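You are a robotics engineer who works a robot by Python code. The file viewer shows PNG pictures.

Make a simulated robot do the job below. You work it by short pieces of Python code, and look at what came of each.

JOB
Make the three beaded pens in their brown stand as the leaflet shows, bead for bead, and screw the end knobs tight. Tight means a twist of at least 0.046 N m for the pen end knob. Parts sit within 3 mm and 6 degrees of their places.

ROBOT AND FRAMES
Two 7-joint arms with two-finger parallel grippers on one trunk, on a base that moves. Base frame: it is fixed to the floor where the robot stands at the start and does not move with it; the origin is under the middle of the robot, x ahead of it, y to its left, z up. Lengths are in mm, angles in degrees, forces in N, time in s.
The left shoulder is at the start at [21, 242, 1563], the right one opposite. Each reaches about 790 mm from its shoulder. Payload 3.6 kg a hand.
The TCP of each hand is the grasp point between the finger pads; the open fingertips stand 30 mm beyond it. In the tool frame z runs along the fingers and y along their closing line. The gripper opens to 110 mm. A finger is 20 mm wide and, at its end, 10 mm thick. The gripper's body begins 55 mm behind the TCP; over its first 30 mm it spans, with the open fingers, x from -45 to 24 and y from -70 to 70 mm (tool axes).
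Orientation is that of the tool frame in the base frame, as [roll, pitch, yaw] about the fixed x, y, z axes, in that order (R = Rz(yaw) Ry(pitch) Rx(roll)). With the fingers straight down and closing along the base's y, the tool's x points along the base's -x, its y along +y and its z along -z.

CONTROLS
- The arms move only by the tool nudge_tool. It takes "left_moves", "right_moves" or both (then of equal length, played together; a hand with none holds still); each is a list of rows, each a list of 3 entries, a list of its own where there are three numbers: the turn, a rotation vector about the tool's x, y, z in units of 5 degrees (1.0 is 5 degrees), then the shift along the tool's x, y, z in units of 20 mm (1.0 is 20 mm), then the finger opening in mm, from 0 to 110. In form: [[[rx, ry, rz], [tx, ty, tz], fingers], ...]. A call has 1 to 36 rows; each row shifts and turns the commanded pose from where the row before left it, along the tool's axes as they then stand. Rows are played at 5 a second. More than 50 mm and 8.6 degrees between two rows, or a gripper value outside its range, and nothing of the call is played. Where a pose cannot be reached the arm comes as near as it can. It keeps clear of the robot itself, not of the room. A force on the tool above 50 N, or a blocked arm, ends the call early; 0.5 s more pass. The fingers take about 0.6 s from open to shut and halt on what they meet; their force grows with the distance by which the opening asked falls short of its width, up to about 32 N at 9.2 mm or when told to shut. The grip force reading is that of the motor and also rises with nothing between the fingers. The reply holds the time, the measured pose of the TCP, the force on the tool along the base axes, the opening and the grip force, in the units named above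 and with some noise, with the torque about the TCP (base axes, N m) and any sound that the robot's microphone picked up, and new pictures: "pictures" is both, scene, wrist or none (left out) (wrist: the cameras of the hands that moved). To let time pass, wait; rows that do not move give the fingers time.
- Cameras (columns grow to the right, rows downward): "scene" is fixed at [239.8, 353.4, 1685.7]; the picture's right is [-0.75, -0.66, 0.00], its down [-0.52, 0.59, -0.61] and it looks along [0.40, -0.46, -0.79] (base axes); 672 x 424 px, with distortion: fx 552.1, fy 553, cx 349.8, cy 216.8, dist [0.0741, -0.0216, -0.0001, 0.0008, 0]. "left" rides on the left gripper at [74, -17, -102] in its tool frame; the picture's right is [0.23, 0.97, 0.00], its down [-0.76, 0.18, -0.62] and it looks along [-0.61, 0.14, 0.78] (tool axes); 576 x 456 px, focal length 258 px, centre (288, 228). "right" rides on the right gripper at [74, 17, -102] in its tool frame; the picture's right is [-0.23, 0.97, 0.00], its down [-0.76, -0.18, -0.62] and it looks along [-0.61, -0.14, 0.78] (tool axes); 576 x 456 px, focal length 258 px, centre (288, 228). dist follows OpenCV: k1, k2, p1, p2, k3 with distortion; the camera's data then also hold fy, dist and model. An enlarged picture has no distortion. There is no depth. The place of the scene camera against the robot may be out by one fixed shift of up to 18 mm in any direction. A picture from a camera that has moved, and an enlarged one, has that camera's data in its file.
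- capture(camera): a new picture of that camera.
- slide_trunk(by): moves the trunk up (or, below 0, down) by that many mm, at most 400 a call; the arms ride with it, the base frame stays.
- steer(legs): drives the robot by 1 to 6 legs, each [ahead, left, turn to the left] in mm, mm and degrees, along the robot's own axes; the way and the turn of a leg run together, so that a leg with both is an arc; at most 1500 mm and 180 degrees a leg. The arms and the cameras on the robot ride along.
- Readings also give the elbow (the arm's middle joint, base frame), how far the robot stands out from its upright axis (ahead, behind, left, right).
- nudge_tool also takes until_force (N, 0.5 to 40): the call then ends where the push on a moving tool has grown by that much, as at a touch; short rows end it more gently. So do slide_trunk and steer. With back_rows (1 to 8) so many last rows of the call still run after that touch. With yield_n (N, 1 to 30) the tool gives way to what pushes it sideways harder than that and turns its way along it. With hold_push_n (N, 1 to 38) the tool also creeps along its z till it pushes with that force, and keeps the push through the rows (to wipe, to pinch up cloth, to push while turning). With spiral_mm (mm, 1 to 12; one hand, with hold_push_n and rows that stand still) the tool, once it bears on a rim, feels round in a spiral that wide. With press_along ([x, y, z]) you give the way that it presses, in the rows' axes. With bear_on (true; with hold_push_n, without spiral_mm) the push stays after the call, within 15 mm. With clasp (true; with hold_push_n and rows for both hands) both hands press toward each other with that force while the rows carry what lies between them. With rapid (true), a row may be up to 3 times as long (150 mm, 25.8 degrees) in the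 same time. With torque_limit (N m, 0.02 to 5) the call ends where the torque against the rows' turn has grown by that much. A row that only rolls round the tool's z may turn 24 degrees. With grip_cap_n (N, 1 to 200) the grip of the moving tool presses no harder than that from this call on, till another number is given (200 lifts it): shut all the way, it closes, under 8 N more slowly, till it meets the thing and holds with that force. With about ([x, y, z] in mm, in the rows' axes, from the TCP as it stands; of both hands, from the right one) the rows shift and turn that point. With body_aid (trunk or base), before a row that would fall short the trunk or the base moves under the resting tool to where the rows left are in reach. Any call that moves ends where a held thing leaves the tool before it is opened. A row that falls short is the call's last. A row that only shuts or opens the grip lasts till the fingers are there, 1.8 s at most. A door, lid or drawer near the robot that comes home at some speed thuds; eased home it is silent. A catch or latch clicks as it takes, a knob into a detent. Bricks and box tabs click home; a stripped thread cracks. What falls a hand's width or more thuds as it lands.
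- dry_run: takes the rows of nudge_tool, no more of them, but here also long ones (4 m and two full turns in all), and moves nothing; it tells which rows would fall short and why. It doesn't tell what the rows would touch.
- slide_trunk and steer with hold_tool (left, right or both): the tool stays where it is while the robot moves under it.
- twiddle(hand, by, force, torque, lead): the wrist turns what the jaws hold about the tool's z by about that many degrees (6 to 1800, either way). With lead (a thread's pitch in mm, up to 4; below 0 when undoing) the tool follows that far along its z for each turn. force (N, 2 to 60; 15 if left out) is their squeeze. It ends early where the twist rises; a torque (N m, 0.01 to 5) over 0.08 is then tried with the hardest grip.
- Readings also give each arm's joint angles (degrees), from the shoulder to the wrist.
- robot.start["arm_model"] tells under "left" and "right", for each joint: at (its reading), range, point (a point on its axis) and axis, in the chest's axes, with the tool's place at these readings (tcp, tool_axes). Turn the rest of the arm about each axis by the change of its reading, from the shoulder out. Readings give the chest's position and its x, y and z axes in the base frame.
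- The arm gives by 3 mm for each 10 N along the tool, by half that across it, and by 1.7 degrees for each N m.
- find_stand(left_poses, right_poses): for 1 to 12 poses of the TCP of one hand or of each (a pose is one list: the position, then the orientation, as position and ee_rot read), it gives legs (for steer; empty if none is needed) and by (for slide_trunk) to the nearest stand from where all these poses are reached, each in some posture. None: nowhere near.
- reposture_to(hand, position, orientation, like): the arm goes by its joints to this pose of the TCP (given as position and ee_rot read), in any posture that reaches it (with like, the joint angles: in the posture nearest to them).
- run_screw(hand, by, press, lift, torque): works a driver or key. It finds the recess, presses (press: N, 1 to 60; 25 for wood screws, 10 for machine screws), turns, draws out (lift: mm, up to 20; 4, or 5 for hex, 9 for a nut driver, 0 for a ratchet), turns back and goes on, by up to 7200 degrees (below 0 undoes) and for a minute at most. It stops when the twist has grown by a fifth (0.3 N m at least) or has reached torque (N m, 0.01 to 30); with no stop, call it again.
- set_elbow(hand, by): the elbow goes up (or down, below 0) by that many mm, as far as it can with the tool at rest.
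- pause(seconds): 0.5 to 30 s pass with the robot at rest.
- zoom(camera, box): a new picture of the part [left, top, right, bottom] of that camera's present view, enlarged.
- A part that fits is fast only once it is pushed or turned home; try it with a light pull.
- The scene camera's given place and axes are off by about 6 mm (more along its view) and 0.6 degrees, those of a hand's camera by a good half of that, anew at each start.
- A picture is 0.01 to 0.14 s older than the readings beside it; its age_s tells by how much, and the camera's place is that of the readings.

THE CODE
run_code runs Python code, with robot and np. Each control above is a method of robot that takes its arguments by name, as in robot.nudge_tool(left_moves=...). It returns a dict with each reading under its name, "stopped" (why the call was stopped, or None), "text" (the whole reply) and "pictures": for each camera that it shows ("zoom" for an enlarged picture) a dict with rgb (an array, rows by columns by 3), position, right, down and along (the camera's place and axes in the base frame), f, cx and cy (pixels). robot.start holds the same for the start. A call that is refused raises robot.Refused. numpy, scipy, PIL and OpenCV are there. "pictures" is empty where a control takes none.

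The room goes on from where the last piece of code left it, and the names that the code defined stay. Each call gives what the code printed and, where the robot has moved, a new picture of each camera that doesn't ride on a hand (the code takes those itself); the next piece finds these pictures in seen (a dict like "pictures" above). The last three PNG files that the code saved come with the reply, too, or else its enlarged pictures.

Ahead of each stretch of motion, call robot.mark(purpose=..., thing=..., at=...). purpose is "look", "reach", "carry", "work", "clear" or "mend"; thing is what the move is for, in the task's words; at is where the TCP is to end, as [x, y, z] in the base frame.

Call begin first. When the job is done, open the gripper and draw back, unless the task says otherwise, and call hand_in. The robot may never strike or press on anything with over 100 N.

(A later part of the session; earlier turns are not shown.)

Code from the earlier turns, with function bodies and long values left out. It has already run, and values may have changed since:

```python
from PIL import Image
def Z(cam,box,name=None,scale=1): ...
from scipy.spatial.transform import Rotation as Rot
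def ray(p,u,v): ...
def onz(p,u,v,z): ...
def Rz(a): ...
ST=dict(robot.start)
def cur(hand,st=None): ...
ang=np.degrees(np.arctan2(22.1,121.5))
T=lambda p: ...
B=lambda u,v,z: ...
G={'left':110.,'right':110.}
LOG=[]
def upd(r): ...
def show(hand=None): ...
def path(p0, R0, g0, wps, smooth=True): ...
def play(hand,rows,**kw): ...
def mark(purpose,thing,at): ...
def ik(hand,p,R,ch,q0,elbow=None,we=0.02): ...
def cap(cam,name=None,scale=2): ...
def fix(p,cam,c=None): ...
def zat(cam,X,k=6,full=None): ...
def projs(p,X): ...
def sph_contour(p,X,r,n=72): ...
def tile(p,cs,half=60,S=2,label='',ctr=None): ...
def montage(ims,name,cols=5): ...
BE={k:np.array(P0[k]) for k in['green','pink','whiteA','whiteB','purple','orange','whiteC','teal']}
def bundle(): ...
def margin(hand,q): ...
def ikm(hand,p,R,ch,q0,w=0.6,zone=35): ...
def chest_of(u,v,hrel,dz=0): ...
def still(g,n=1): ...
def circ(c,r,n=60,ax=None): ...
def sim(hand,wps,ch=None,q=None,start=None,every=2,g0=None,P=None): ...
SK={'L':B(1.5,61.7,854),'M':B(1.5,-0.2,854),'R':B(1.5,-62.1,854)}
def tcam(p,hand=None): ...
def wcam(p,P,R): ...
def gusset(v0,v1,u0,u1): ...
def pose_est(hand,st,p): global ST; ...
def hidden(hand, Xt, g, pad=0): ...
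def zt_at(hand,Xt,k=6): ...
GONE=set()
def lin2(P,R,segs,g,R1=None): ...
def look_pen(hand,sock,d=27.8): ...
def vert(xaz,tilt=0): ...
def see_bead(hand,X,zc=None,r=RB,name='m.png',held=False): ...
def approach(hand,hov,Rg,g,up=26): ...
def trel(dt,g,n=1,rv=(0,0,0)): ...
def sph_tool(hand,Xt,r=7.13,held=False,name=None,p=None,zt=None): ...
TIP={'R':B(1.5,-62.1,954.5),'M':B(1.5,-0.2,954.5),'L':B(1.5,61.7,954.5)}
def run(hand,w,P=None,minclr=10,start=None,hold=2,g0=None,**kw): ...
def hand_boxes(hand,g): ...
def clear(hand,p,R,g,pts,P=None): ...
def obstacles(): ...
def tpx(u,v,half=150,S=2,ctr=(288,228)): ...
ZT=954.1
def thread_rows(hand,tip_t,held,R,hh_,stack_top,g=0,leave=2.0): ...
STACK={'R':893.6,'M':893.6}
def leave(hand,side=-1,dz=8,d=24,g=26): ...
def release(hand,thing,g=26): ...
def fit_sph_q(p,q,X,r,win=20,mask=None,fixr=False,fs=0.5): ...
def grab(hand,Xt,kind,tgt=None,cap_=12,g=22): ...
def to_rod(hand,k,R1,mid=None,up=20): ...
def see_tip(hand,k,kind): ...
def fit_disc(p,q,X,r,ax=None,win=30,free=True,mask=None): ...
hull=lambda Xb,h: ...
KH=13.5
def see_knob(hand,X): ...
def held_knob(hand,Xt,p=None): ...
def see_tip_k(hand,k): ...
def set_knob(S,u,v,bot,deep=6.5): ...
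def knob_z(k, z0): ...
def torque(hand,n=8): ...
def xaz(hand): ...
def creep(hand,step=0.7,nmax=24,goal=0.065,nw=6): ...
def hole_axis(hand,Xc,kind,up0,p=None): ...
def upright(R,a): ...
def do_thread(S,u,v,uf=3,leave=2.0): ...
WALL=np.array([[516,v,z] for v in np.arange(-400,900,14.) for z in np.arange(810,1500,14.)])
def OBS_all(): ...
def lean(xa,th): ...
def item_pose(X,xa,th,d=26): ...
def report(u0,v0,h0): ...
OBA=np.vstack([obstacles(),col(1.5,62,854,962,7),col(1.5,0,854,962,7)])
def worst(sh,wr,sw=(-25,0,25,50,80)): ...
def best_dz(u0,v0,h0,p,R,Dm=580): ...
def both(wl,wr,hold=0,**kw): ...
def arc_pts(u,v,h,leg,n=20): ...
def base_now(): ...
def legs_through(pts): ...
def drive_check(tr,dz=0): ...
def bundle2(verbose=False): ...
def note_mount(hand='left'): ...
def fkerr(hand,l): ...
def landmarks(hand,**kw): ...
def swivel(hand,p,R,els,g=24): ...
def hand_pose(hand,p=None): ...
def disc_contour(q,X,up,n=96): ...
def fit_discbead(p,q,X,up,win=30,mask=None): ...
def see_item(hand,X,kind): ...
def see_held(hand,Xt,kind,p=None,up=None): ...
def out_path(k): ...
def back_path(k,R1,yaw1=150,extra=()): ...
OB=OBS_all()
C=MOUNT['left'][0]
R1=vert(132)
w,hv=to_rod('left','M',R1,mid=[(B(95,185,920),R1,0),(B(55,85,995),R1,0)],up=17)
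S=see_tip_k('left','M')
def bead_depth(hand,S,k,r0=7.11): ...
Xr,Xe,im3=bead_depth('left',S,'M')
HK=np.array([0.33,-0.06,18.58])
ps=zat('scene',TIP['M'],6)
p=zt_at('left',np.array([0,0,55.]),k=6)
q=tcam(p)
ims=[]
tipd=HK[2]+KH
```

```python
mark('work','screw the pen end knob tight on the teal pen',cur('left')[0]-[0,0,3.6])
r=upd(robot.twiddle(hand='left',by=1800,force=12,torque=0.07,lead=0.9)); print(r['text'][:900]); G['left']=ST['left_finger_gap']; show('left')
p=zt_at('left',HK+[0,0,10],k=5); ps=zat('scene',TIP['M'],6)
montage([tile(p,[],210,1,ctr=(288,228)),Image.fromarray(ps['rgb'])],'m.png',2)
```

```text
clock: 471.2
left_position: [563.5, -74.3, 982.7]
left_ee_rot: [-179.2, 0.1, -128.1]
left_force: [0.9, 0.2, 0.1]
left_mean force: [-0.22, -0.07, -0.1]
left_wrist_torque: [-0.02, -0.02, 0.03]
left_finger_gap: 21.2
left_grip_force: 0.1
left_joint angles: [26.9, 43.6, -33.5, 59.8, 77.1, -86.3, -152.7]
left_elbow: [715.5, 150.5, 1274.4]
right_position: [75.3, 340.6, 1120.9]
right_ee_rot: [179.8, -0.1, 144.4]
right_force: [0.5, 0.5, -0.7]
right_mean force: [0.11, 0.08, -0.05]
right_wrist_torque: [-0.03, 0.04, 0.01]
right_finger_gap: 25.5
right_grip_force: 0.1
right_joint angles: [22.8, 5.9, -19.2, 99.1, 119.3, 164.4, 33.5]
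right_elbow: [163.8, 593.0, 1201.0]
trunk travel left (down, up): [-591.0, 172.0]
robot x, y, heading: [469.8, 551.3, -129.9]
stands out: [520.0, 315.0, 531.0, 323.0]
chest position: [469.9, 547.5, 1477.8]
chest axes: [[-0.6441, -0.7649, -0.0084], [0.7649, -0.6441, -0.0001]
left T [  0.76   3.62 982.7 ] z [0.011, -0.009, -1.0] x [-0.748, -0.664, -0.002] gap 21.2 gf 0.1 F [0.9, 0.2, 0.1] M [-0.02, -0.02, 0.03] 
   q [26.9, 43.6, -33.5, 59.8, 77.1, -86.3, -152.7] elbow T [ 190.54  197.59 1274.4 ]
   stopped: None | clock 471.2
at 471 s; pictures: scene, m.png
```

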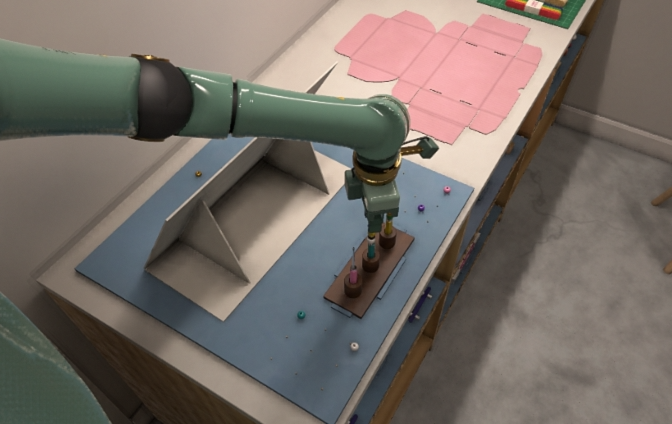

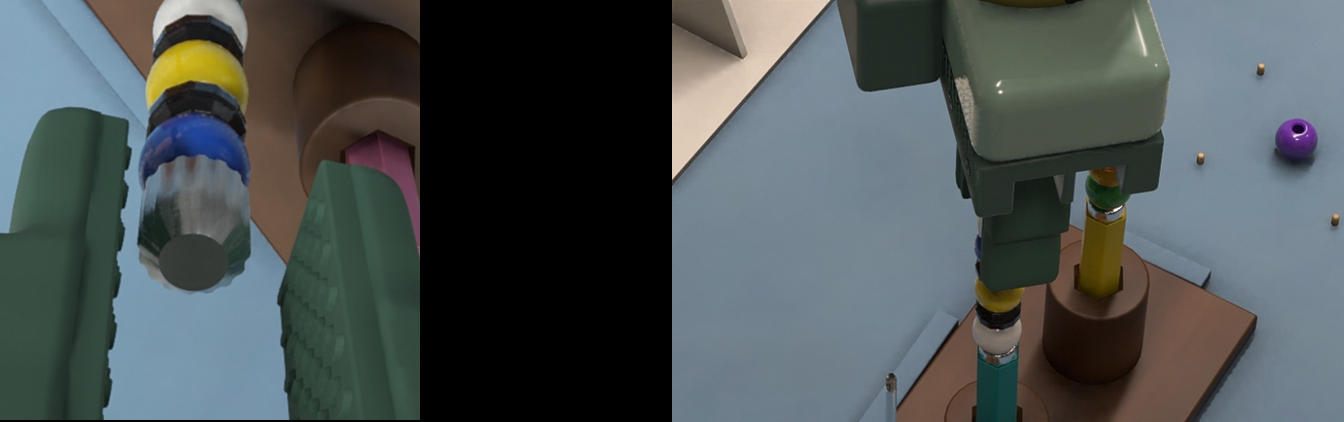

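```python
print(r['text'][900:]); print({k:v for k,v in r.items() if k not in('text','pictures') and not k.startswith(('left_','right_'))})
hz,ok,im=held_knob('left',HK+[0,-1,0]); im.save('m.png')
print([T(a) for a in hand_pose('left')[2]])
```

```text
, [-0.0053, -0.0065, 1.0]]
fingers rolled: 1350.0
strokes: 8
{'stopped': None, 'clock': 471.2, 'trunk travel left (down, up)': [-591.0, 172.0], 'robot x, y, heading': [469.8, 551.3, -129.9], 'stands out': [520.0, 315.0, 531.0, 323.0], 'chest position': [469.9, 547.5, 1477.8], 'chest axes': [[-0.6441, -0.7649, -0.0084], [0.7649, -0.6441, -0.0001], [-0.0053, -0.0065, 1.0]], 'fingers rolled': 1350.0, 'strokes': 8}
held top [-0.85 -1.58 18.58] r 3.902 ok 0.9861111111111112 gap 21.2 0.1
[array([  0.76,   3.62, 982.7 ]), array([ -0.  ,   3.55, 983.2 ]), array([  0.4 ,   4.26, 983.43])]
at 471 s; pictures: m.png
```

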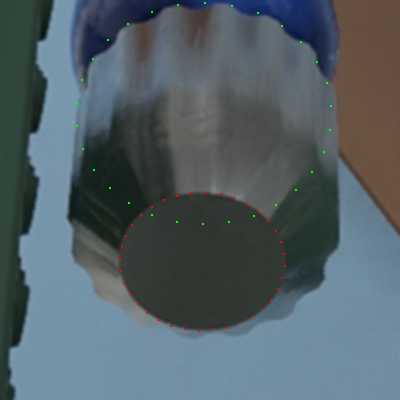

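```python
P,R,al=hand_pose('left')
p=Z('left',[168,40,408,230]); p['cam']='left'; q=wcam(p,P,R)
cs=[np.vstack([projs(q,circ(SK[k],15.5,40)) for k in 'LMR']),
    np.vstack([sph_contour(q,np.array([*SK['M'][:2],zc]),7.1,30) for zc in (900.1,920.7,941.3)]),
    projs(q,circ(np.array([*SK['M'][:2],962.0]),4,20)),projs(q,circ(TIP['L'],1.5,12))]
tile(p,cs,288,2,ctr=(288,288)).crop((0,0,1152,912)).save('m.png')
```

```text
at 471 s; pictures: m.png
```

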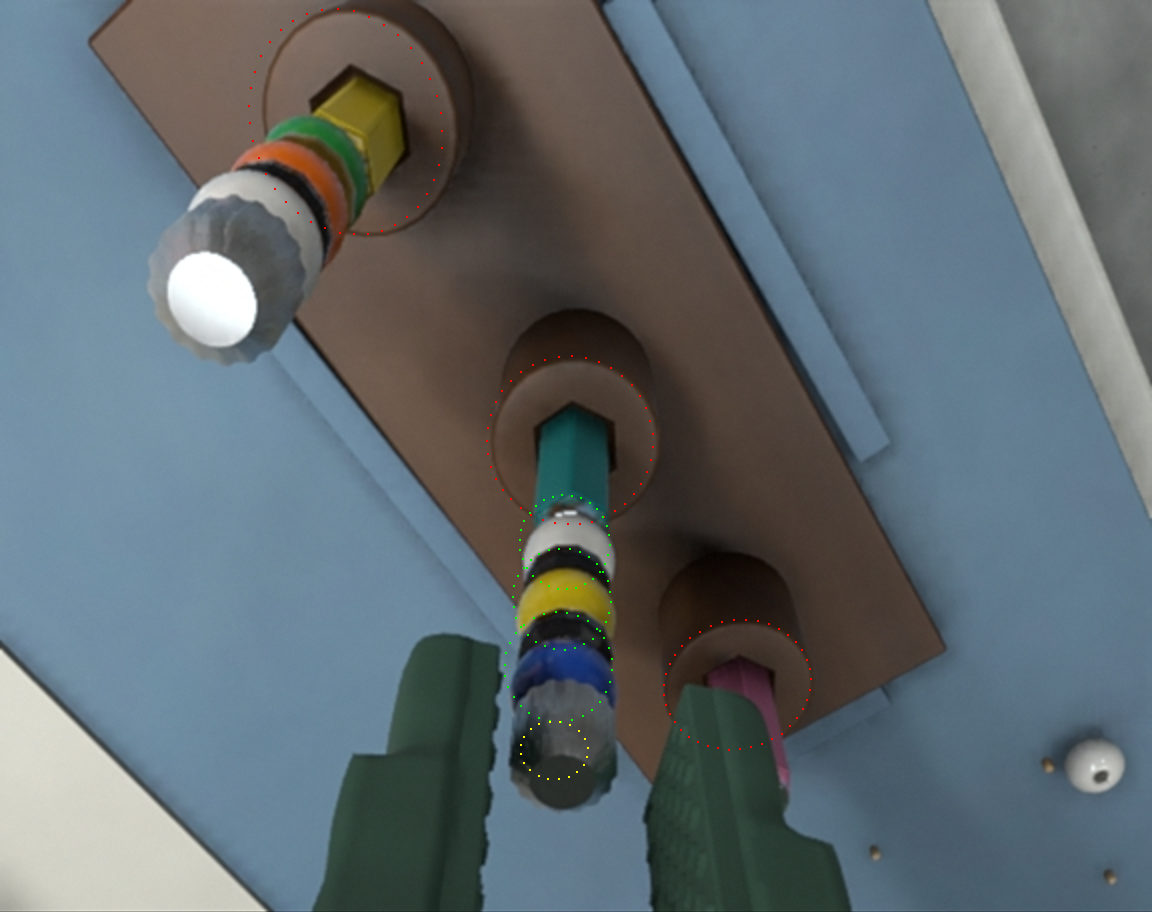

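```python
mark('work','screw the pen end knob tight on the teal pen',np.array([*SK['M'][:2],980.5]))
Rv=vert(xaz('left')); rv=np.degrees(Rot.from_matrix(R.T@Rv).as_rotvec()); print(rv)
rows=trel([-2.1,-1.3,1.2],21,1)+still(21,1)+still(0,3)+trel([3.2,-1.6,0],0,2)+still(0,2)
r=play('left',rows,grip_cap_n=12); show('left'); print(ST['left_mean force'])
hz,ok,im=held_knob('left',np.array([0,0,19.5]))
P,R,al=hand_pose('left')
p=Z('left',[168,40,408,230]); p['cam']='left'; q=wcam(p,P,R)
cs=[np.vstack([projs(q,circ(SK[k],15.5,40)) for k in 'LMR']),
    np.vstack([sph_contour(q,np.array([*SK['M'][:2],zc]),7.1,30) for zc in (900.1,920.7,941.3)]),
    projs(q,circ(np.array([*SK['M'][:2],962.0]),4,20))]
tile(p,cs,288,2,ctr=(288,288)).crop((0,0,1152,912)).save('m.png')
```

```text
[-0.87  0.1  -0.01]
left T [  2.24   1.12 982.4 ] z [0.011, -0.007, -1.0] x [-0.748, -0.664, -0.003] gap 12.8 gf 10.1 F [0.0, -0.5, 0.7] M [0.07, 0.07, -0.02] 
   q [27.2, 43.5, -33.4, 58.7, 77.2, -86.0, -153.8] elbow T [ 191.62  194.04 1277.4 ]
   stopped: None | clock 473.8
[-0.42, 0.41, 0.82]
held top [ 0.12 -0.   19.5 ] r 3.998 ok 0.9583333333333334 gap 12.8 10.1
at 474 s; pictures: scene, m.png
```

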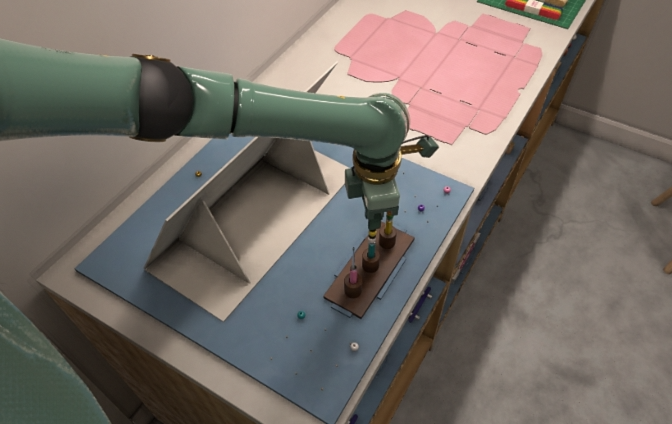

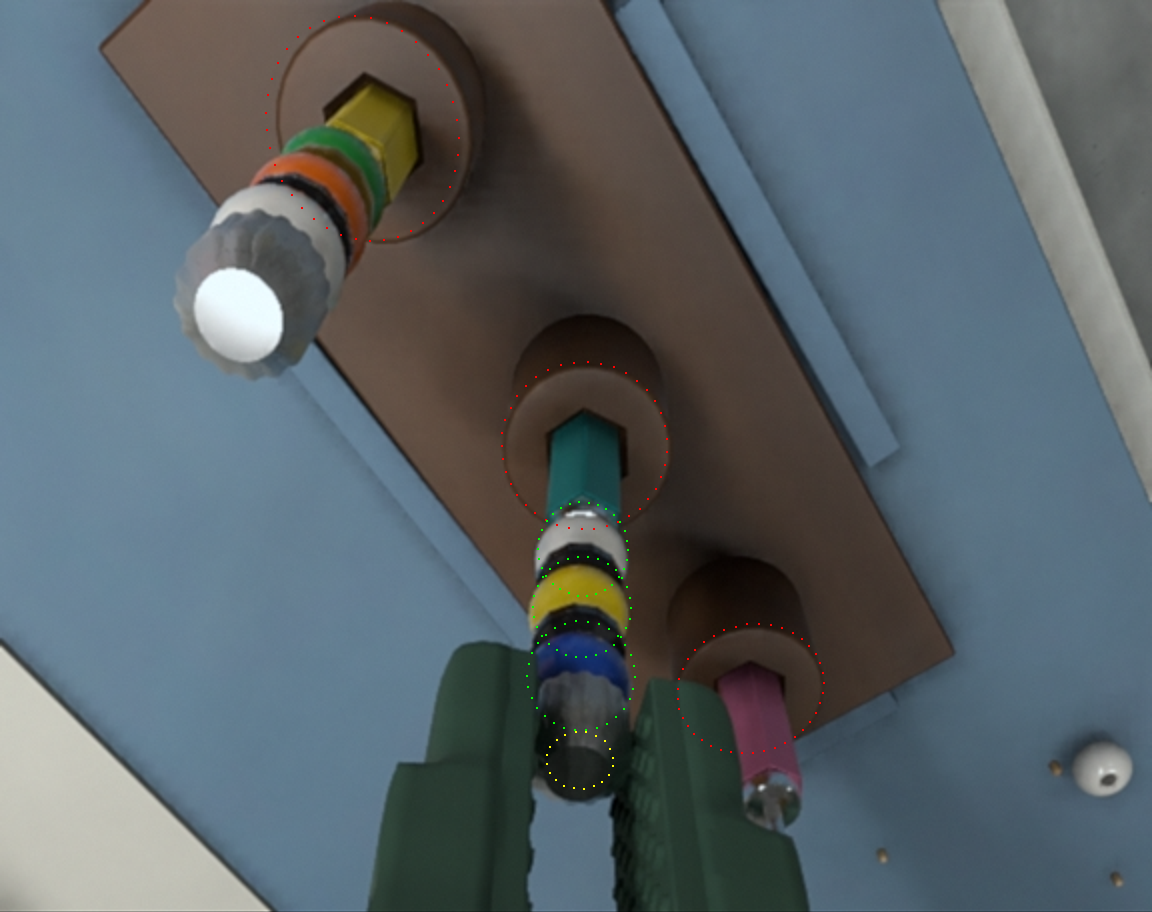

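```python
r=upd(robot.twiddle(hand='left',by=900,force=12,torque=0.07,lead=0.9)); G['left']=ST['left_finger_gap']; show('left')
print({k:v for k,v in r.items() if k in('stopped','fingers rolled','strokes')}); print(r['text'][-300:])
hz,ok,im=held_knob('left',np.array([0,0,19.5]))
def stand_pic(hand='left',k='M'):
    P,R,al=hand_pose(hand)
    p=Z(hand,[168,40,408,230]); p['cam']=hand; q=wcam(p,P,R)
    cs=[np.vstack([projs(q,circ(SK[j],15.5,40)) for j in 'LMR' if (SK[j]-q['position'])@q['along']>20]),
        np.vstack([sph_contour(q,np.array([*SK[k][:2],zc]),7.1,30) for zc in (900.1,920.7,941.3)]),
        projs(q,circ(np.array([*SK[k][:2],962.0]),4,20))]
    return tile(p,cs,288,2,ctr=(288,288)).crop((0,0,1152,912))
stand_pic().save('m.png')
```

```text
left T [  0.3    1.06 982.5 ] z [0.004, -0.004, -1.0] x [0.922, -0.386, 0.005] gap 41.3 gf 0.1 F [0.4, -0.3, 0.3] M [0.0, 0.0, 0.02] 
   q [25.1, 40.4, -25.4, 58.5, 73.4, -89.6, -39.4] elbow T [ 182.56  205.14 1267.9 ]
   stopped: the twist at the wrist rose to the torque asked for | clock 500.3
{'stopped': 'the twist at the wrist rose to the torque asked for', 'fingers rolled': 124.0, 'strokes': 3}
heading: [469.8, 551.3, -129.9]
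stands out: [482.0, 315.0, 556.0, 323.0]
chest position: [469.9, 547.5, 1477.8]
chest axes: [[-0.6441, -0.7649, -0.0084], [0.7649, -0.6441, -0.0001], [-0.0053, -0.0065, 1.0]]
fingers rolled: 124.0
strokes: 3
stopped: the twist at the wrist rose to the torque asked for
held top [ 0.02 -0.38 19.5 ] r 4.033 ok 0.9166666666666666 gap 41.3 0.1
at 500 s; pictures: scene, m.png
```

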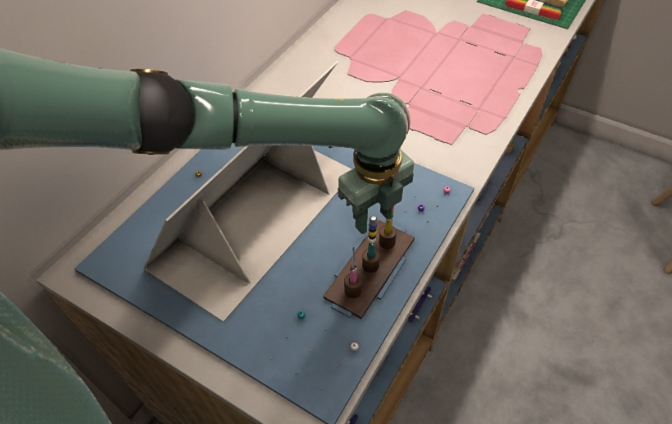

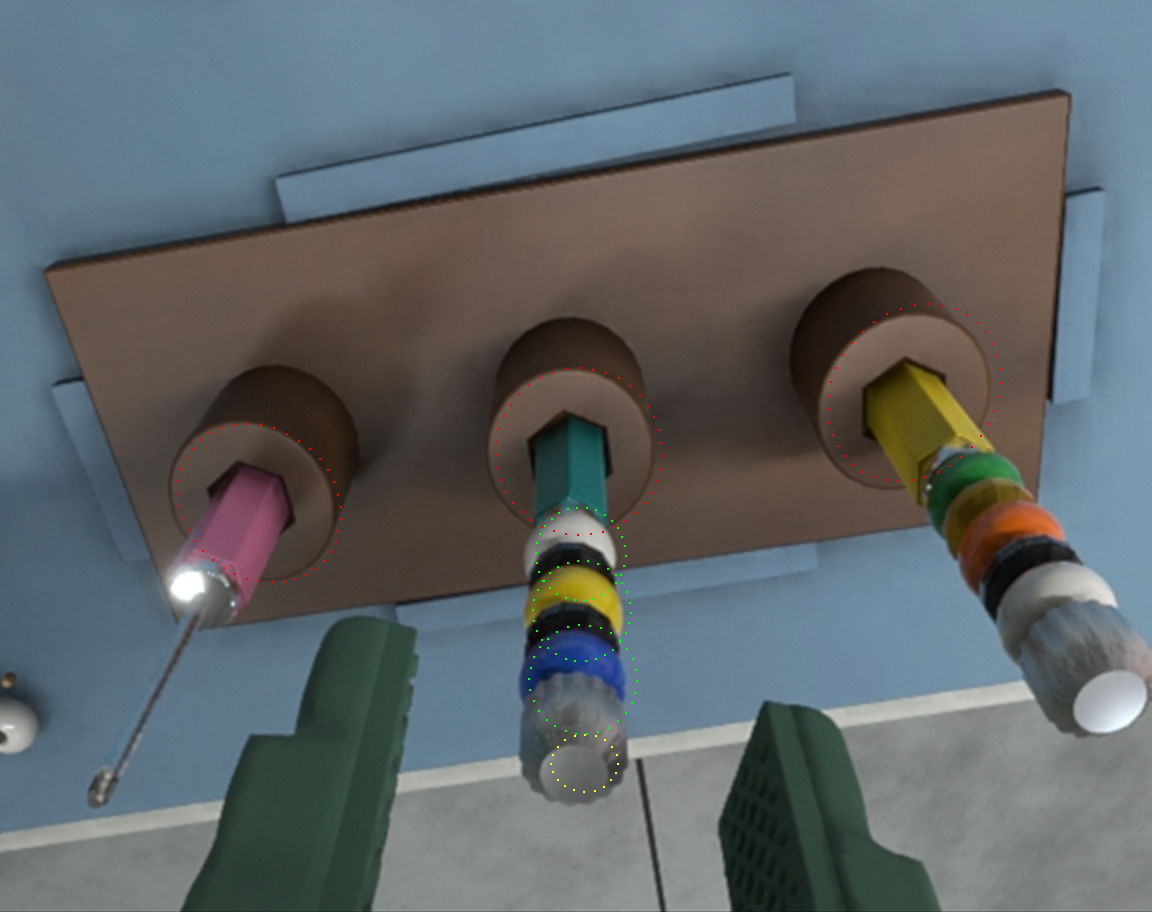

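```python
for l in LOG:
    if 'fingers rolled' in l: print(l['clock'],l['fingers rolled'],l['strokes'],l['stopped'])
P,R,al=hand_pose('left'); ims=[]
def knob_top(X,hand='left'):
    p=zt_at(hand,R.T@(X-P)); q=wcam(p,P,R); x,c,ok=fit_disc(p,q,X,4.0,win=35); Xw=onz(q,*x[:2],X[2]); Xs=q['position']+(Xw-q['position'])*4.0/x[2]
    print(T(Xw),'by size',T(Xs),ok); ims.append(tile(p,[c[::2]],130,2,ctr=x[:2]-[0,50]))
knob_top(np.array([*SK['M'][:2],962.5])); knob_top(np.array([*(SK['R']+B(-2,1,0)-B(0,0,0))[:2],962.5]))
montage(ims,'m.png',2)
for k in 'LMR':
    p=zt_at('left',R.T@(SK[k]-P),k=5); q=wcam(p,P,R); x,c,ok=fit_disc(p,q,SK[k],15.5,win=25); Xw=onz(q,*x[:2],854); print(k,T(Xw),x[2].round(2),ok)
```

```text
156.7 360.0 4 None
224.3 696.0 7 None
264.3 408.0 6 the twist at the wrist rose to the torque asked for
471.2 1350.0 8 None
500.3 124.0 3 the twist at the wrist rose to the torque asked for
[  0.46   1.21 962.5 ] by size [  1.07   1.11 963.46] 0.9583333333333334
[ -0.62 -61.24 962.5 ] by size [  0.14 -60.77 963.69] 1.0
L [  2.7   62.91 854.  ] 15.42 0.8888888888888888
M [  1.23   1.31 854.  ] 15.47 0.8472222222222222
R [ -0.21 -60.41 854.  ] 15.49 0.8611111111111112
at 500 s; pictures: m.png
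```

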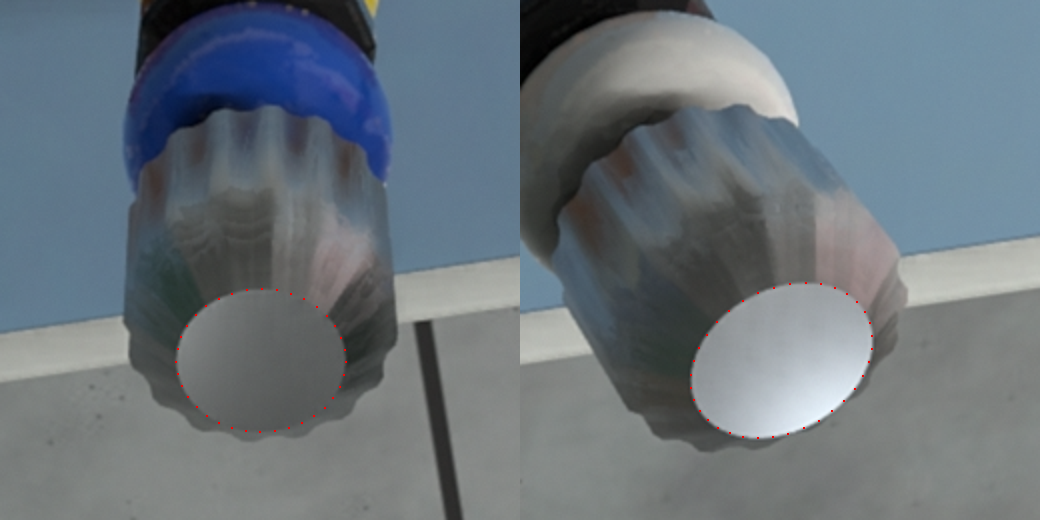

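```python
STACK['M']=963.5; STACK['R']=963.5
SK['L']=B(2.6,62.5,853.6); SK['M']=B(1.2,1.0,854); SK['R']=B(-0.2,-60.6,854); TIP['L']=B(2.3,62.3,954.1)
print(len(OB),len(OBA),len(WALL),WALL.min(0),WALL.max(0))
OB=OBS_all(); OBA=obstacles()
last=None
for l in [robot.start]+LOG:
    if 'stands out' in l:
        k=(round(l['chest position'][2]/8),tuple(np.round(np.array(l['robot x, y, heading'])/10)))
        if k!=last:
            x,y,hd=l['robot x, y, heading']; c=np.array(l['chest position']); d=Rz(-hd)@(c-[x,y,0])
            print(l['clock'],l['stands out'],'chest',d.round(0),'pitch',np.degrees(np.arcsin(-l['chest axes'][0][2])).round(1),l['trunk travel left (down, up)'],T([x,y,0]).round(0),round(hd-ang))
        last=k
print(ST['stands out'],base_now())
a=cap('right'); b=cap('left')
montage([Image.fromarray(a['rgb']),Image.fromarray(b['rgb'])],'m.png',2)
```

```text
9970 5440 4650 [ 516. -400.  810.] [ 516.  888. 1496.]
0.0 [504.0, 281.0, 303.0, 322.0] chest [   2.   -1. 1564.] pitch 0.1 [-676.0, 87.0] [-541.  179.    0.] -11
4.6 [505.0, 280.0, 302.0, 323.0] chest [   4.   -7. 1563.] pitch 0.1 [-677.0, 86.0] [-395. -263.    0.] 56
17.3 [494.0, 280.0, 303.0, 700.0] chest [  45.   -5. 1226.] pitch 6.6 [-337.0, 426.0] [-395. -263.    0.] 56
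29.2 [408.0, 280.0, 303.0, 656.0] chest [  14.   -6. 1375.] pitch 1.8 [-488.0, 275.0] [-395. -263.    0.] 56
298.3 [476.0, 280.0, 299.0, 324.0] chest [   5.   -5. 1477.] pitch 0.5 [-591.0, 172.0] [-395. -263.    0.] 56
308.2 [476.0, 315.0, 302.0, 324.0] chest [   3.    4. 1477.] pitch 0.5 [-591.0, 172.0] [ 21. 636.   0.] -140
[482.0, 315.0, 556.0, 323.0] (np.float64(20.52843846212397), np.float64(635.8915262954105), np.float64(-140.20899623188714))
at 500 s; pictures: m.png
```

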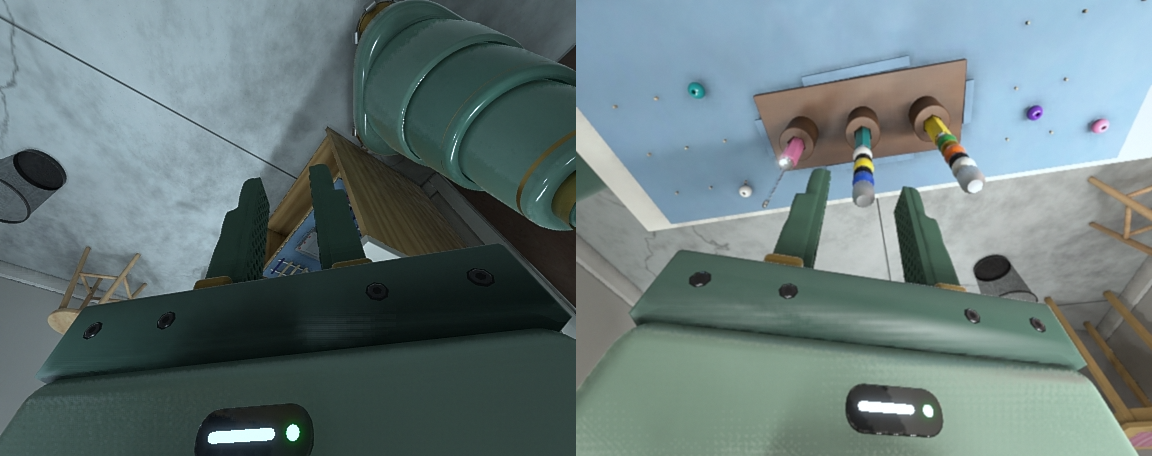

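```python
p=Z('right',[330,60,576,255]); q=fix(p,'right')
cs=[projs(q,[B(516,v,0) for v in np.arange(250,1100,15.)]),projs(q,[B(u,310,0) for u in np.arange(-90,516,15.)]),projs(q,[B(20.5+285*np.cos(a),635.9+285*np.sin(a),30) for a in np.linspace(0,6.28,120)]),projs(q,[B(200+285*np.cos(a),615+285*np.sin(a),0) for a in np.linspace(0,6.28,120)])]
im=tile(p,cs,288,2,ctr=(288,288)).crop((0,0,1152,912)); im=Image.fromarray(np.clip(np.array(im)*1.7,0,255).astype('uint8')); im.save('m.png')
```

```text
at 500 s; pictures: m.png
```

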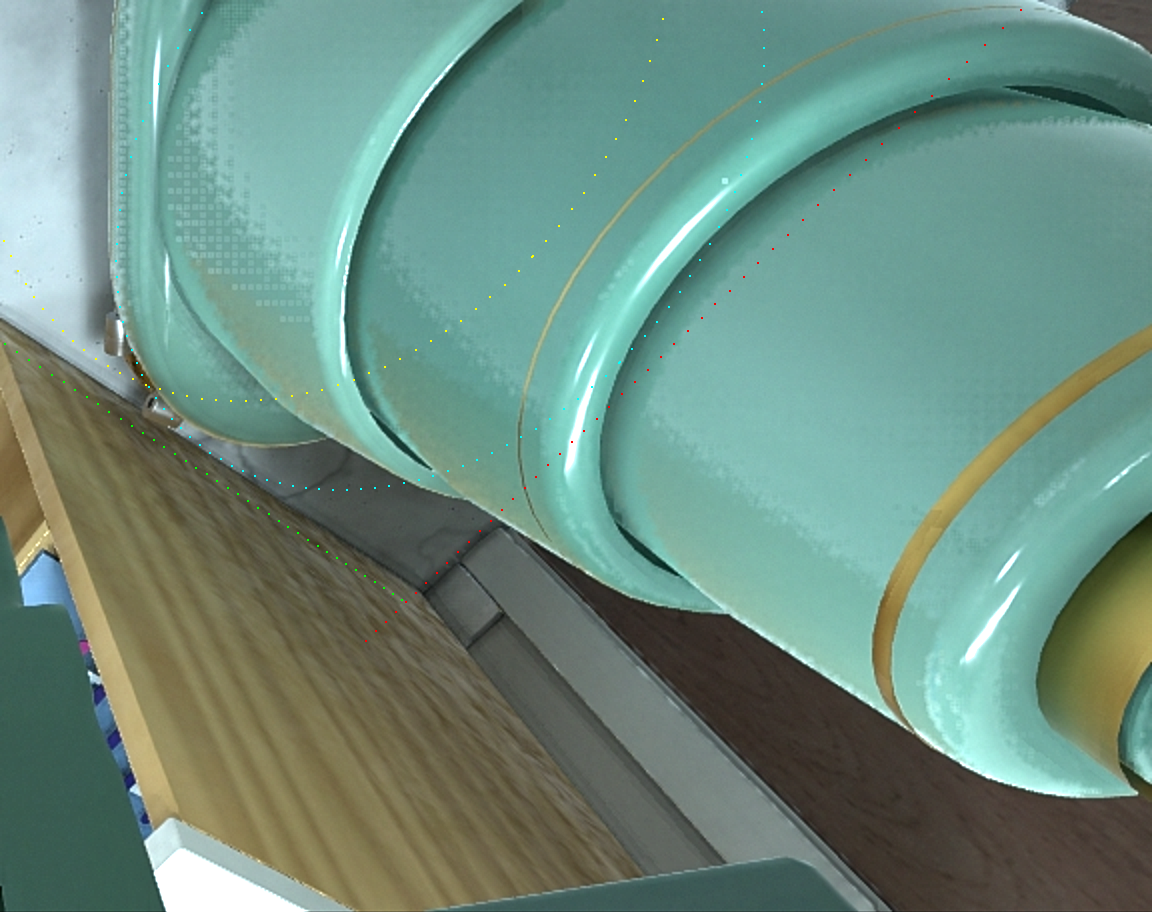

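```python
def pz(u,v,z): return T(onz(q,u/2,v/2,z))
print('shelf floor edge',pz(0,318,0),pz(280,497,0),pz(425,595,0),'skirting',pz(460,562,0),pz(497,527,0))
for z in (40,75,110): print(z,[ (pz(*a,z)[:2].round(0).tolist(),round(np.linalg.norm(pz(*a,z)[:2]-[20.5,635.9]))) for a in [(105,352),(148,415),(178,430),(127,375)]])
p2=Z('right',[340,115,400,163]); im=Image.fromarray(np.clip(p2['rgb']*1.7,0,255).astype('uint8')).resize((1152,912)); im.save('m.png')
print(T(q['position']))
```

```text
shelf floor edge [-77.95 327.89   0.  ] [298.06 330.85   0.  ] [529.6  327.83   0.  ] skirting [530.02 377.53   0.  ] [530.34 428.15   0.  ]
40 [([17.0, 362.0], 274), ([95.0, 335.0], 310), ([132.0, 339.0], 317), ([50.0, 356.0], 282)]
75 [([3.0, 368.0], 269), ([79.0, 342.0], 300), ([115.0, 345.0], 305), ([36.0, 362.0], 275)]
110 [([-10.0, 374.0], 264), ([63.0, 348.0], 291), ([98.0, 352.0], 294), ([21.0, 368.0], 268)]
[-445.64  560.85 1220.77]
at 500 s; pictures: m.png
```

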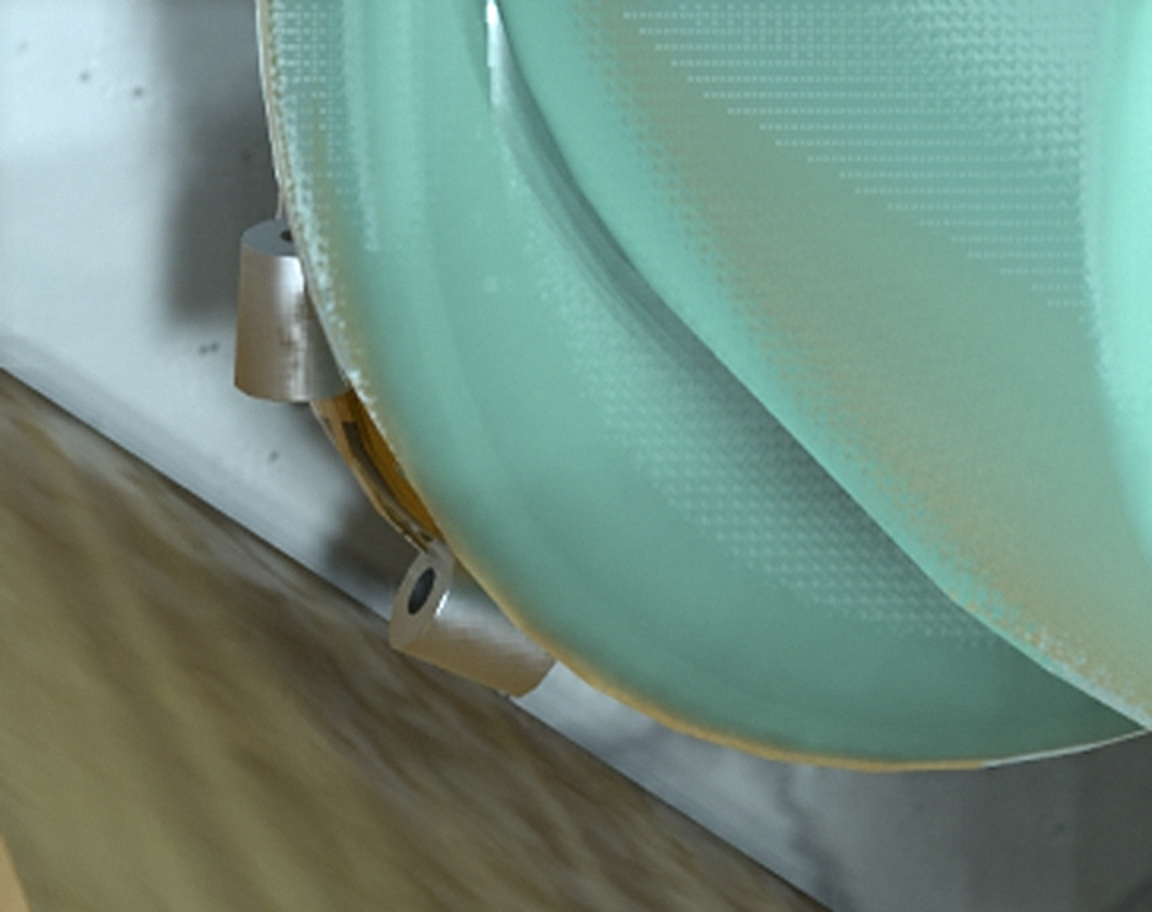

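```python
def leanf(xa,th): return lean(xa,th)@Rz(180)     # leans toward xa, camera on the far side
def tg_round(th,sg=1):
    s,c=np.sin(np.radians(th)),np.cos(np.radians(th)); x=min(5.5,th*0.3); hb=30*c+10*s+0.9-6.0
    return np.array([sg*x,0,(hb-x*s)/c])
print([ (th,tg_round(th).round(1).tolist()) for th in (6,12,15,20,25)])
RED=BE['red']
def solve(p,R,ch,j7,el):
    q,e,pts=ik('left',p,R,ch,np.array([20,40,0,50,40,-80,j7]),elbow=B(*el),we=0.03)
    q,e,pts=ik('left',p,R,ch,q); return q,e,pts
for u0,h0 in [(190,-140),(215,-140),(215,-147)]:
    for dz,th in [(-340,25),(-380,20),(-420,15)]:
        ch=chest_of(u0,630,h0,dz); sh=T(ch[0]+ch[1]@[20,242,0]); az=np.degrees(np.arctan2(sh[1]+239,sh[0]-429))
        R=leanf(az,th); p=RED-R@tg_round(th,-1); wr=T(p-190*R[:,2]); out=[]
        for el in [(350,100,900),(440,100,1000),(480,100,1100)]:
            q,e,pts=solve(p,R,ch,-80,el); out.append((pts[3].round(0).astype(int).tolist(),clear('left',p,R,22,pts,OB),round(margin('left',q).min()),round(e)))
        print(u0,h0,dz,th,'sh',sh.round(0),'az',round(az),'D',round(np.linalg.norm(sh-wr)),q.round(0)); print('     ',out)
```

```text
[(6, [1.8, 0.0, 25.7]), (12, [3.6, 0.0, 26.1]), (15, [4.5, 0.0, 26.2]), (20, [5.5, 0.0, 26.2]), (25, [5.5, 0.0, 26.5])]
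190 -140 -340 25 sh [ 297.  404. 1222.] az 102 D 607 [  49.   56.   -2.   11.   54.  -57. -160.]
      [([356, 116, 1114], (37, 51), 9, 4), ([356, 116, 1114], (37, 51), 9, 4), ([356, 116, 1114], (37, 51), 9, 4)]
190 -140 -380 20 sh [ 286.  395. 1181.] az 103 D 603 [  57.   61.  -16.   11.   68.  -68. -156.]
      [([353, 101, 1097], (35, 49), 9, 1), ([353, 101, 1097], (35, 49), 9, 1), ([353, 101, 1097], (35, 49), 9, 1)]
190 -140 -420 15 sh [ 275.  386. 1140.] az 104 D 603 [  66.   64.  -20.   11.   71.  -80. -152.]
      [([349, 88, 1080], (32, 48), 9, 1), ([349, 88, 1080], (32, 48), 9, 1), ([349, 88, 1080], (32, 48), 9, 1)]
215 -140 -340 25 sh [ 322.  404. 1222.] az 99 D 603 [  52.   56.  -14.   11.   62.  -57. -159.]
      [([371, 115, 1113], (35, 49), 9, 0), ([371, 115, 1113], (35, 49), 9, 0), ([371, 115, 1113], (35, 49), 9, 0)]
215 -140 -380 20 sh [ 311.  395. 1181.] az 101 D 598 [  50.   63.  -25.   24.   79.  -71. -147.]
      [([369, 110, 1065], (34, 48), 16, 0), ([386, 111, 1072], (34, 48), 22, 0), ([397, 110, 1085], (34, 40), 22, 0)]
215 -140 -420 15 sh [ 300.  386. 1140.] az 102 D 598 [  58.   68.  -31.   25.   87.  -82. -143.]
      [([365, 95, 1045], (32, 46), 21, 0), ([384, 97, 1053], (32, 46), 23, 0), ([395, 96, 1068], (32, 40), 23, 0)]
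215 -147 -340 25 sh [ 294.  393. 1222.] az 102 D 597 [  24.   66.   -9.   26.   78.  -58. -147.]
      [([359, 123, 1078], (37, 52), 13, 0), ([379, 123, 1087], (37, 52), 21, 0), ([391, 119, 1104], (37, 45), 24, 0)]
215 -147 -380 20 sh [ 282.  385. 1181.] az 103 D 595 [  25.   71.  -10.   29.   88.  -69. -143.]
      [([355, 109, 1052], (35, 50), 18, 0), ([381, 112, 1066], (35, 50), 26, 0), ([395, 108, 1089], (35, 41), 27, 0)]
215 -147 -420 15 sh [ 270.  377. 1140.] az 104 D 596 [  32.   76.  -14.   27.   96.  -79. -142.]
      [([352, 92, 1040], (31, 37), 23, 0), ([375, 96, 1053], (31, 48), 25, 0), ([386, 94, 1073], (31, 46), 25, 0)]
at 500 s; pictures: none, as the robot has not moved
```

```python
def simseq(steps,st=None,verbose=True,hand='left'):
    # st: dict(q,p,R,g,base=(u,v,h),dz)
    if st is None:
        p,R=cur(hand); st=dict(q=np.array(ST[hand+'_joint angles']),p=p,R=R,g=min(G[hand],60) if G[hand]>0 else 13,base=base_now(),dz=ST['chest position'][2]-1564)
    st=dict(st)
    for kind,a in steps:
        q=st['q']; rec=[]
        if kind=='arm':
            Ps,Q,Gs=path(st['p'],st['R'],st['g'],a); seq=[(Ps[i],Q[i],max(Gs[i],13),chest_of(*st['base'],st['dz'])) for i in range(len(Ps))]; st['g']=Gs[-1]
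        elif kind=='trunk':
            n=max(2,int(abs(a)/25)); seq=[(st['p']+[0,0,a*i/n],st['R'],max(st['g'],13),chest_of(*st['base'],st['dz']+a*i/n)) for i in range(1,n+1)]; st['dz']+=a
        elif kind=='drive':
            b0=np.array(st['base']); b1=np.array(a,float); seq=[]
            for t in np.linspace(0,1,8)[1:]:
                b=b0+(b1-b0)*t; Rr=Rz(b[2]-b0[2]); seq.append((B(b[0],b[1],0)+Rr@(st['p']-B(b0[0],b0[1],0)),Rr@st['R'],max(st['g'],13),chest_of(*b,st['dz'])))
            st['base']=tuple(b1)
        for p,R,g,ch in seq:
            q,e,pts=ikm(hand,p,R,ch,q); rec.append((*clear(hand,p,R,g,pts,OB),margin(hand,q).min(),e,q[3]))
        rec=np.array(rec); st.update(q=q,p=p,R=R)
        if verbose: print(f"{kind:5s} n{len(seq):2d} clr {rec[:,0].min():.0f}@{rec[:,0].argmin()} {rec[:,1].min():.0f}@{rec[:,1].argmin()} marg {rec[:,2].min():.0f} err {rec[:,3].max():.0f} j4min {rec[:,4].min():.0f} | T{T(p).round(0).astype(int).tolist()} dz{st['dz']:.0f} q{q.round(0).astype(int).tolist()} el{pts[3].round(0).astype(int).tolist()}")
    return st
S2=(205,632,-145)
def before_drive(p,R,b1):
    b0=base_now(); Rr=Rz(b0[2]-b1[2]); return B(b0[0],b0[1],0)+Rr@(p-B(b1[0],b1[1],0)),Rr@R
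P,R=cur('left')
for th,dzr in [(25,-400),(22,-420)]:
    Rg=leanf(104,th); gp=RED-Rg@tg_round(th,-1); dzn=ST['chest position'][2]-1564
    pa=gp+Rz(ang)@[-5,22,0]+[0,0,62+dzn-dzr]; pb,Rb=before_drive(pa,Rg,S2)
    w=[(P+[0,0,24],None,30,14),(B(30,-5,1130),None,24),(B(150,-70,pb[2]-25),Rb,22),(pb,Rb,22)]
    hov=gp+[0,0,20]
    s=simseq([('arm',w),('drive',S2),('trunk',dzr-dzn),('arm',approach('left',hov,Rg,22,up=14)),('arm',[(gp,Rg,22)])])
    HELD=tg_round(th,-1)
    for az in (104,75,50):
        R1=leanf(az,th); hv=TIP['L']+[0,0,21]-R1@HELD
        print(az); s2=simseq([('arm',[(gp+[0,0,18],None,0,14),(gp+Rz(ang)@[-5,35,70],None,0)]),('trunk',-140-dzr),('arm',[(B(330,-130,1185),None,0),(B(170,-20,1170),R1,0),(hv+Rz(ang)@[40,-10,50],R1,0),(hv,R1,0,20)]),('arm',[(hv-[0,0,72],R1,0)])],s)
    print()
```

```text
arm   n19 clr 14@0 106@0 marg 48 err 0 j4min 50 | T[308, -187, 1217] dz-86 q[16, 79, -16, 50, 88, -75, -123] el[321, 174, 1424]
drive n 7 clr 43@6 -10@6 marg 48 err 0 j4min 50 | T[423, -212, 1217] dz-86 q[16, 79, -16, 50, 88, -75, -123] el[466, 147, 1424]
trunk n12 clr 42@0 -12@5 marg 41 err 0 j4min 50 | T[423, -212, 904] dz-400 q[8, 103, -44, 63, 121, -43, -131] el[433, 120, 1212]
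arm   n 6 clr 37@4 19@2 marg 39 err 0 j4min 48 | T[428, -234, 862] dz-400 q[15, 87, -32, 48, 107, -54, -133] el[431, 115, 1133]
arm   n 2 clr 37@0 19@0 marg 38 err 0 j4min 45 | T[428, -234, 842] dz-400 q[17, 84, -32, 45, 104, -54, -134] el[426, 115, 1114]
104
arm   n 6 clr 37@1 17@4 marg 38 err 0 j4min 45 | T[423, -199, 912] dz-400 q[14, 106, -51, 69, 119, -41, -128] el[439, 128, 1228]
trunk n10 clr 42@1 -26@7 marg 42 err 0 j4min 57 | T[423, -199, 1172] dz-140 q[14, 89, -29, 57, 98, -67, -119] el[482, 150, 1409]
arm   n18 clr 16@17 -33@3 marg 40 err 0 j4min 57 | T[1, 68, 1001] dz-140 q[38, 33, -50, 76, 58, -108, -46] el[263, 195, 1219]
arm   n 5 clr 5@2 42@4 marg 50 err 0 j4min 60 | T[1, 68, 929] dz-140 q[38, 27, -54, 60, 49, -91, -52] el[243, 215, 1206]
75
arm   n 6 clr 37@1 17@4 marg 38 err 0 j4min 45 | T[423, -199, 912] dz-400 q[14, 106, -51, 69, 119, -41, -128] el[439, 128, 1228]
trunk n10 clr 42@1 -26@7 marg 42 err 0 j4min 57 | T[423, -199, 1172] dz-140 q[14, 89, -29, 57, 98, -67, -119] el[482, 150, 1409]
arm   n18 clr 16@17 -33@3 marg 36 err 0 j4min 57 | T[4, 68, 1001] dz-140 q[31, 39, -45, 85, 52, -93, -78] el[308, 191, 1214]
arm   n 5 clr 5@2 26@4 marg 56 err 0 j4min 71 | T[4, 68, 929] dz-140 q[30, 33, -49, 71, 43, -78, -84] el[290, 210, 1198]
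50
arm   n 6 clr 37@1 17@4 marg 38 err 0 j4min 45 | T[423, -199, 912] dz-400 q[14, 106, -51, 69, 119, -41, -128] el[439, 128, 1228]
trunk n10 clr 42@1 -26@7 marg 42 err 0 j4min 57 | T[423, -199, 1172] dz-140 q[14, 89, -29, 57, 98, -67, -119] el[482, 150, 1409]
arm   n20 clr 16@19 -35@6 marg 37 err 0 j4min 57 | T[6, 67, 1001] dz-140 q[27, 44, -43, 88, 54, -79, -110] el[338, 184, 1221]
arm   n 5 clr 5@2 19@4 marg 56 err 0 j4min 74 | T[6, 67, 929] dz-140 q[26, 38, -46, 74, 46, -65, -116] el[320, 204, 1200]

arm   n19 clr 14@0 106@0 marg 44 err 0 j4min 46 | T[308, -188, 1238] dz-86 q[23, 73, -2, 46, 79, -89, -125] el[303, 168, 1405]
drive n 7 clr 41@6 9@6 marg 44 err 0 j4min 46 | T[423, -213, 1238] dz-86 q[23, 73, -2, 46, 79, -89, -125] el[447, 143, 1405]
trunk n13 clr 41@0 0@7 marg 44 err 0 j4min 46 | T[423, -213, 904] dz-420 q[-9, 70, 42, 61, 82, -94, -124] el[449, 141, 1052]
arm   n 6 clr 36@3 7@0 marg 39 err 0 j4min 46 | T[428, -235, 862] dz-420 q[8, 72, 21, 46, 80, -82, -133] el[422, 123, 1051]
arm   n 2 clr 36@0 25@0 marg 36 err 0 j4min 44 | T[428, -235, 842] dz-420 q[11, 70, 18, 44, 78, -79, -136] el[416, 123, 1043]
104
arm   n 6 clr 36@0 4@5 marg 36 err 0 j4min 44 | T[423, -200, 912] dz-420 q[-9, 66, 48, 67, 79, -101, -121] el[452, 150, 1035]
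trunk n11 clr 41@0 -7@5 marg 51 err 0 j4min 54 | T[423, -200, 1192] dz-140 q[12, 71, 14, 54, 77, -95, -121] el[460, 152, 1339]
arm   n18 clr 16@17 -20@3 marg 33 err 0 j4min 54 | T[1, 67, 1002] dz-140 q[33, 28, -36, 75, 53, -111, -53] el[261, 216, 1198]
arm   n 5 clr 5@2 32@4 marg 47 err 0 j4min 60 | T[1, 67, 930] dz-140 q[33, 24, -42, 60, 45, -92, -59] el[244, 230, 1192]
75
arm   n 6 clr 36@0 4@5 marg 36 err 0 j4min 44 | T[423, -200, 912] dz-420 q[-9, 66, 48, 67, 79, -101, -121] el[452, 150, 1035]
trunk n11 clr 41@0 -7@5 marg 51 err 0 j4min 54 | T[423, -200, 1192] dz-140 q[12, 71, 14, 54, 77, -95, -121] el[460, 152, 1339]
arm   n18 clr 16@17 -22@4 marg 38 err 0 j4min 54 | T[4, 67, 1002] dz-140 q[25, 30, -28, 84, 48, -99, -88] el[298, 224, 1184]
arm   n 5 clr 5@2 10@4 marg 50 err 0 j4min 69 | T[4, 67, 930] dz-140 q[25, 27, -33, 69, 40, -82, -94] el[284, 236, 1177]
50
arm   n 6 clr 36@0 4@5 marg 36 err 0 j4min 44 | T[423, -200, 912] dz-420 q[-9, 66, 48, 67, 79, -101, -121] el[452, 150, 1035]
trunk n11 clr 41@0 -7@5 marg 51 err 0 j4min 54 | T[423, -200, 1192] dz-140 q[12, 71, 14, 54, 77, -95, -121] el[460, 152, 1339]
arm   n20 clr 16@19 -24@5 marg 39 err 0 j4min 54 | T[5, 66, 1002] dz-140 q[20, 31, -21, 86, 51, -91, -121] el[319, 231, 1176]
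arm   n 5 clr 5@2 5@4 marg 44 err 0 j4min 72 | T[5, 66, 930] dz-140 q[20, 28, -25, 72, 43, -74, -128] el[306, 243, 1168]
at 500 s; pictures: none, as the robot has not moved
```

```python
th,dzr=25,-375
Rg=leanf(104,th); gp=RED-Rg@tg_round(th,-1); dzn=ST['chest position'][2]-1564
pa=gp+Rz(ang)@[-3,14,0]+[0,0,52+dzn-dzr]; pb,Rb=before_drive(pa,Rg,S2)
w=[(P+[0,0,24],None,None,14),(B(30,-10,1120),None,24),(B(140,-85,pb[2]-12),Rb,22),(pb,Rb,22)]
hov=gp+[0,0,20]
s=simseq([('arm',w),('drive',S2),('trunk',dzr-dzn),('arm',approach('left',hov,Rg,22,up=14)),('arm',[(gp,Rg,22)])])
mark('reach','red bead',pb)
r=run('left',w,minclr=12,hold=0); show('left')
s=simseq([('drive',S2),('trunk',dzr-dzn),('arm',approach('left',hov,Rg,22,up=14)),('arm',[(gp,Rg,22)])])
cap('left','m.png',2);
```

```text
arm   n19 clr 14@0 106@0 marg 39 err 0 j4min 41 | T[311, -194, 1182] dz-86 q[23, 71, -12, 41, 78, -74, -129] el[296, 169, 1391]
drive n 7 clr 40@6 14@6 marg 39 err 0 j4min 41 | T[425, -220, 1182] dz-86 q[23, 71, -12, 41, 78, -74, -129] el[440, 143, 1391]
trunk n11 clr 40@0 1@9 marg 39 err 0 j4min 41 | T[425, -220, 894] dz-375 q[-16, 79, 17, 55, 90, -67, -126] el[456, 137, 1128]
arm   n 6 clr 37@4 1@0 marg 37 err 0 j4min 42 | T[428, -234, 862] dz-375 q[12, 72, 0, 42, 82, -67, -135] el[424, 127, 1093]
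arm   n 2 clr 37@0 23@0 marg 34 err 0 j4min 38 | T[428, -234, 842] dz-375 q[17, 69, -2, 38, 79, -65, -138] el[412, 126, 1081]
(18, 'every row is in reach') {'n': 18, 'clr': [14, 106], 'margin': 41, 'err': np.float64(0.0), 'dq': 12, 'elb_z': 1265, 'elb_u': 335, 'q': array([  19.,   73.,  -11.,   43.,   80.,  -73., -128.])}
left T [ 312.8  -194.72 1184.  ] z [0.133, -0.401, -0.906] x [0.289, -0.859, 0.423] gap 22.4 gf 0.0 F [0.5, -0.6, 0.9] M [0.01, 0.01, 0.0] 
   q [18.3, 72.1, -8.2, 43.4, 78.9, -73.8, -128.3] elbow T [ 304.45  168.94 1394.3 ]
   stopped: None | clock 504.4
drive n 7 clr 38@6 14@6 marg 38 err 0 j4min 40 | T[427, -220, 1184] dz-84 q[23, 71, -10, 40, 77, -74, -131] el[439, 144, 1391]
trunk n11 clr 38@0 1@9 marg 38 err 0 j4min 40 | T[427, -220, 895] dz-373 q[-14, 77, 18, 54, 88, -68, -127] el[455, 138, 1123]
arm   n 6 clr 37@4 1@0 marg 37 err 0 j4min 41 | T[428, -234, 862] dz-373 q[13, 71, 2, 41, 80, -67, -135] el[422, 128, 1091]
arm   n 2 clr 37@0 25@0 marg 34 err 0 j4min 37 | T[428, -234, 842] dz-373 q[18, 69, -1, 37, 77, -65, -138] el[410, 126, 1080]
at 504 s; pictures: scene, m.png
```

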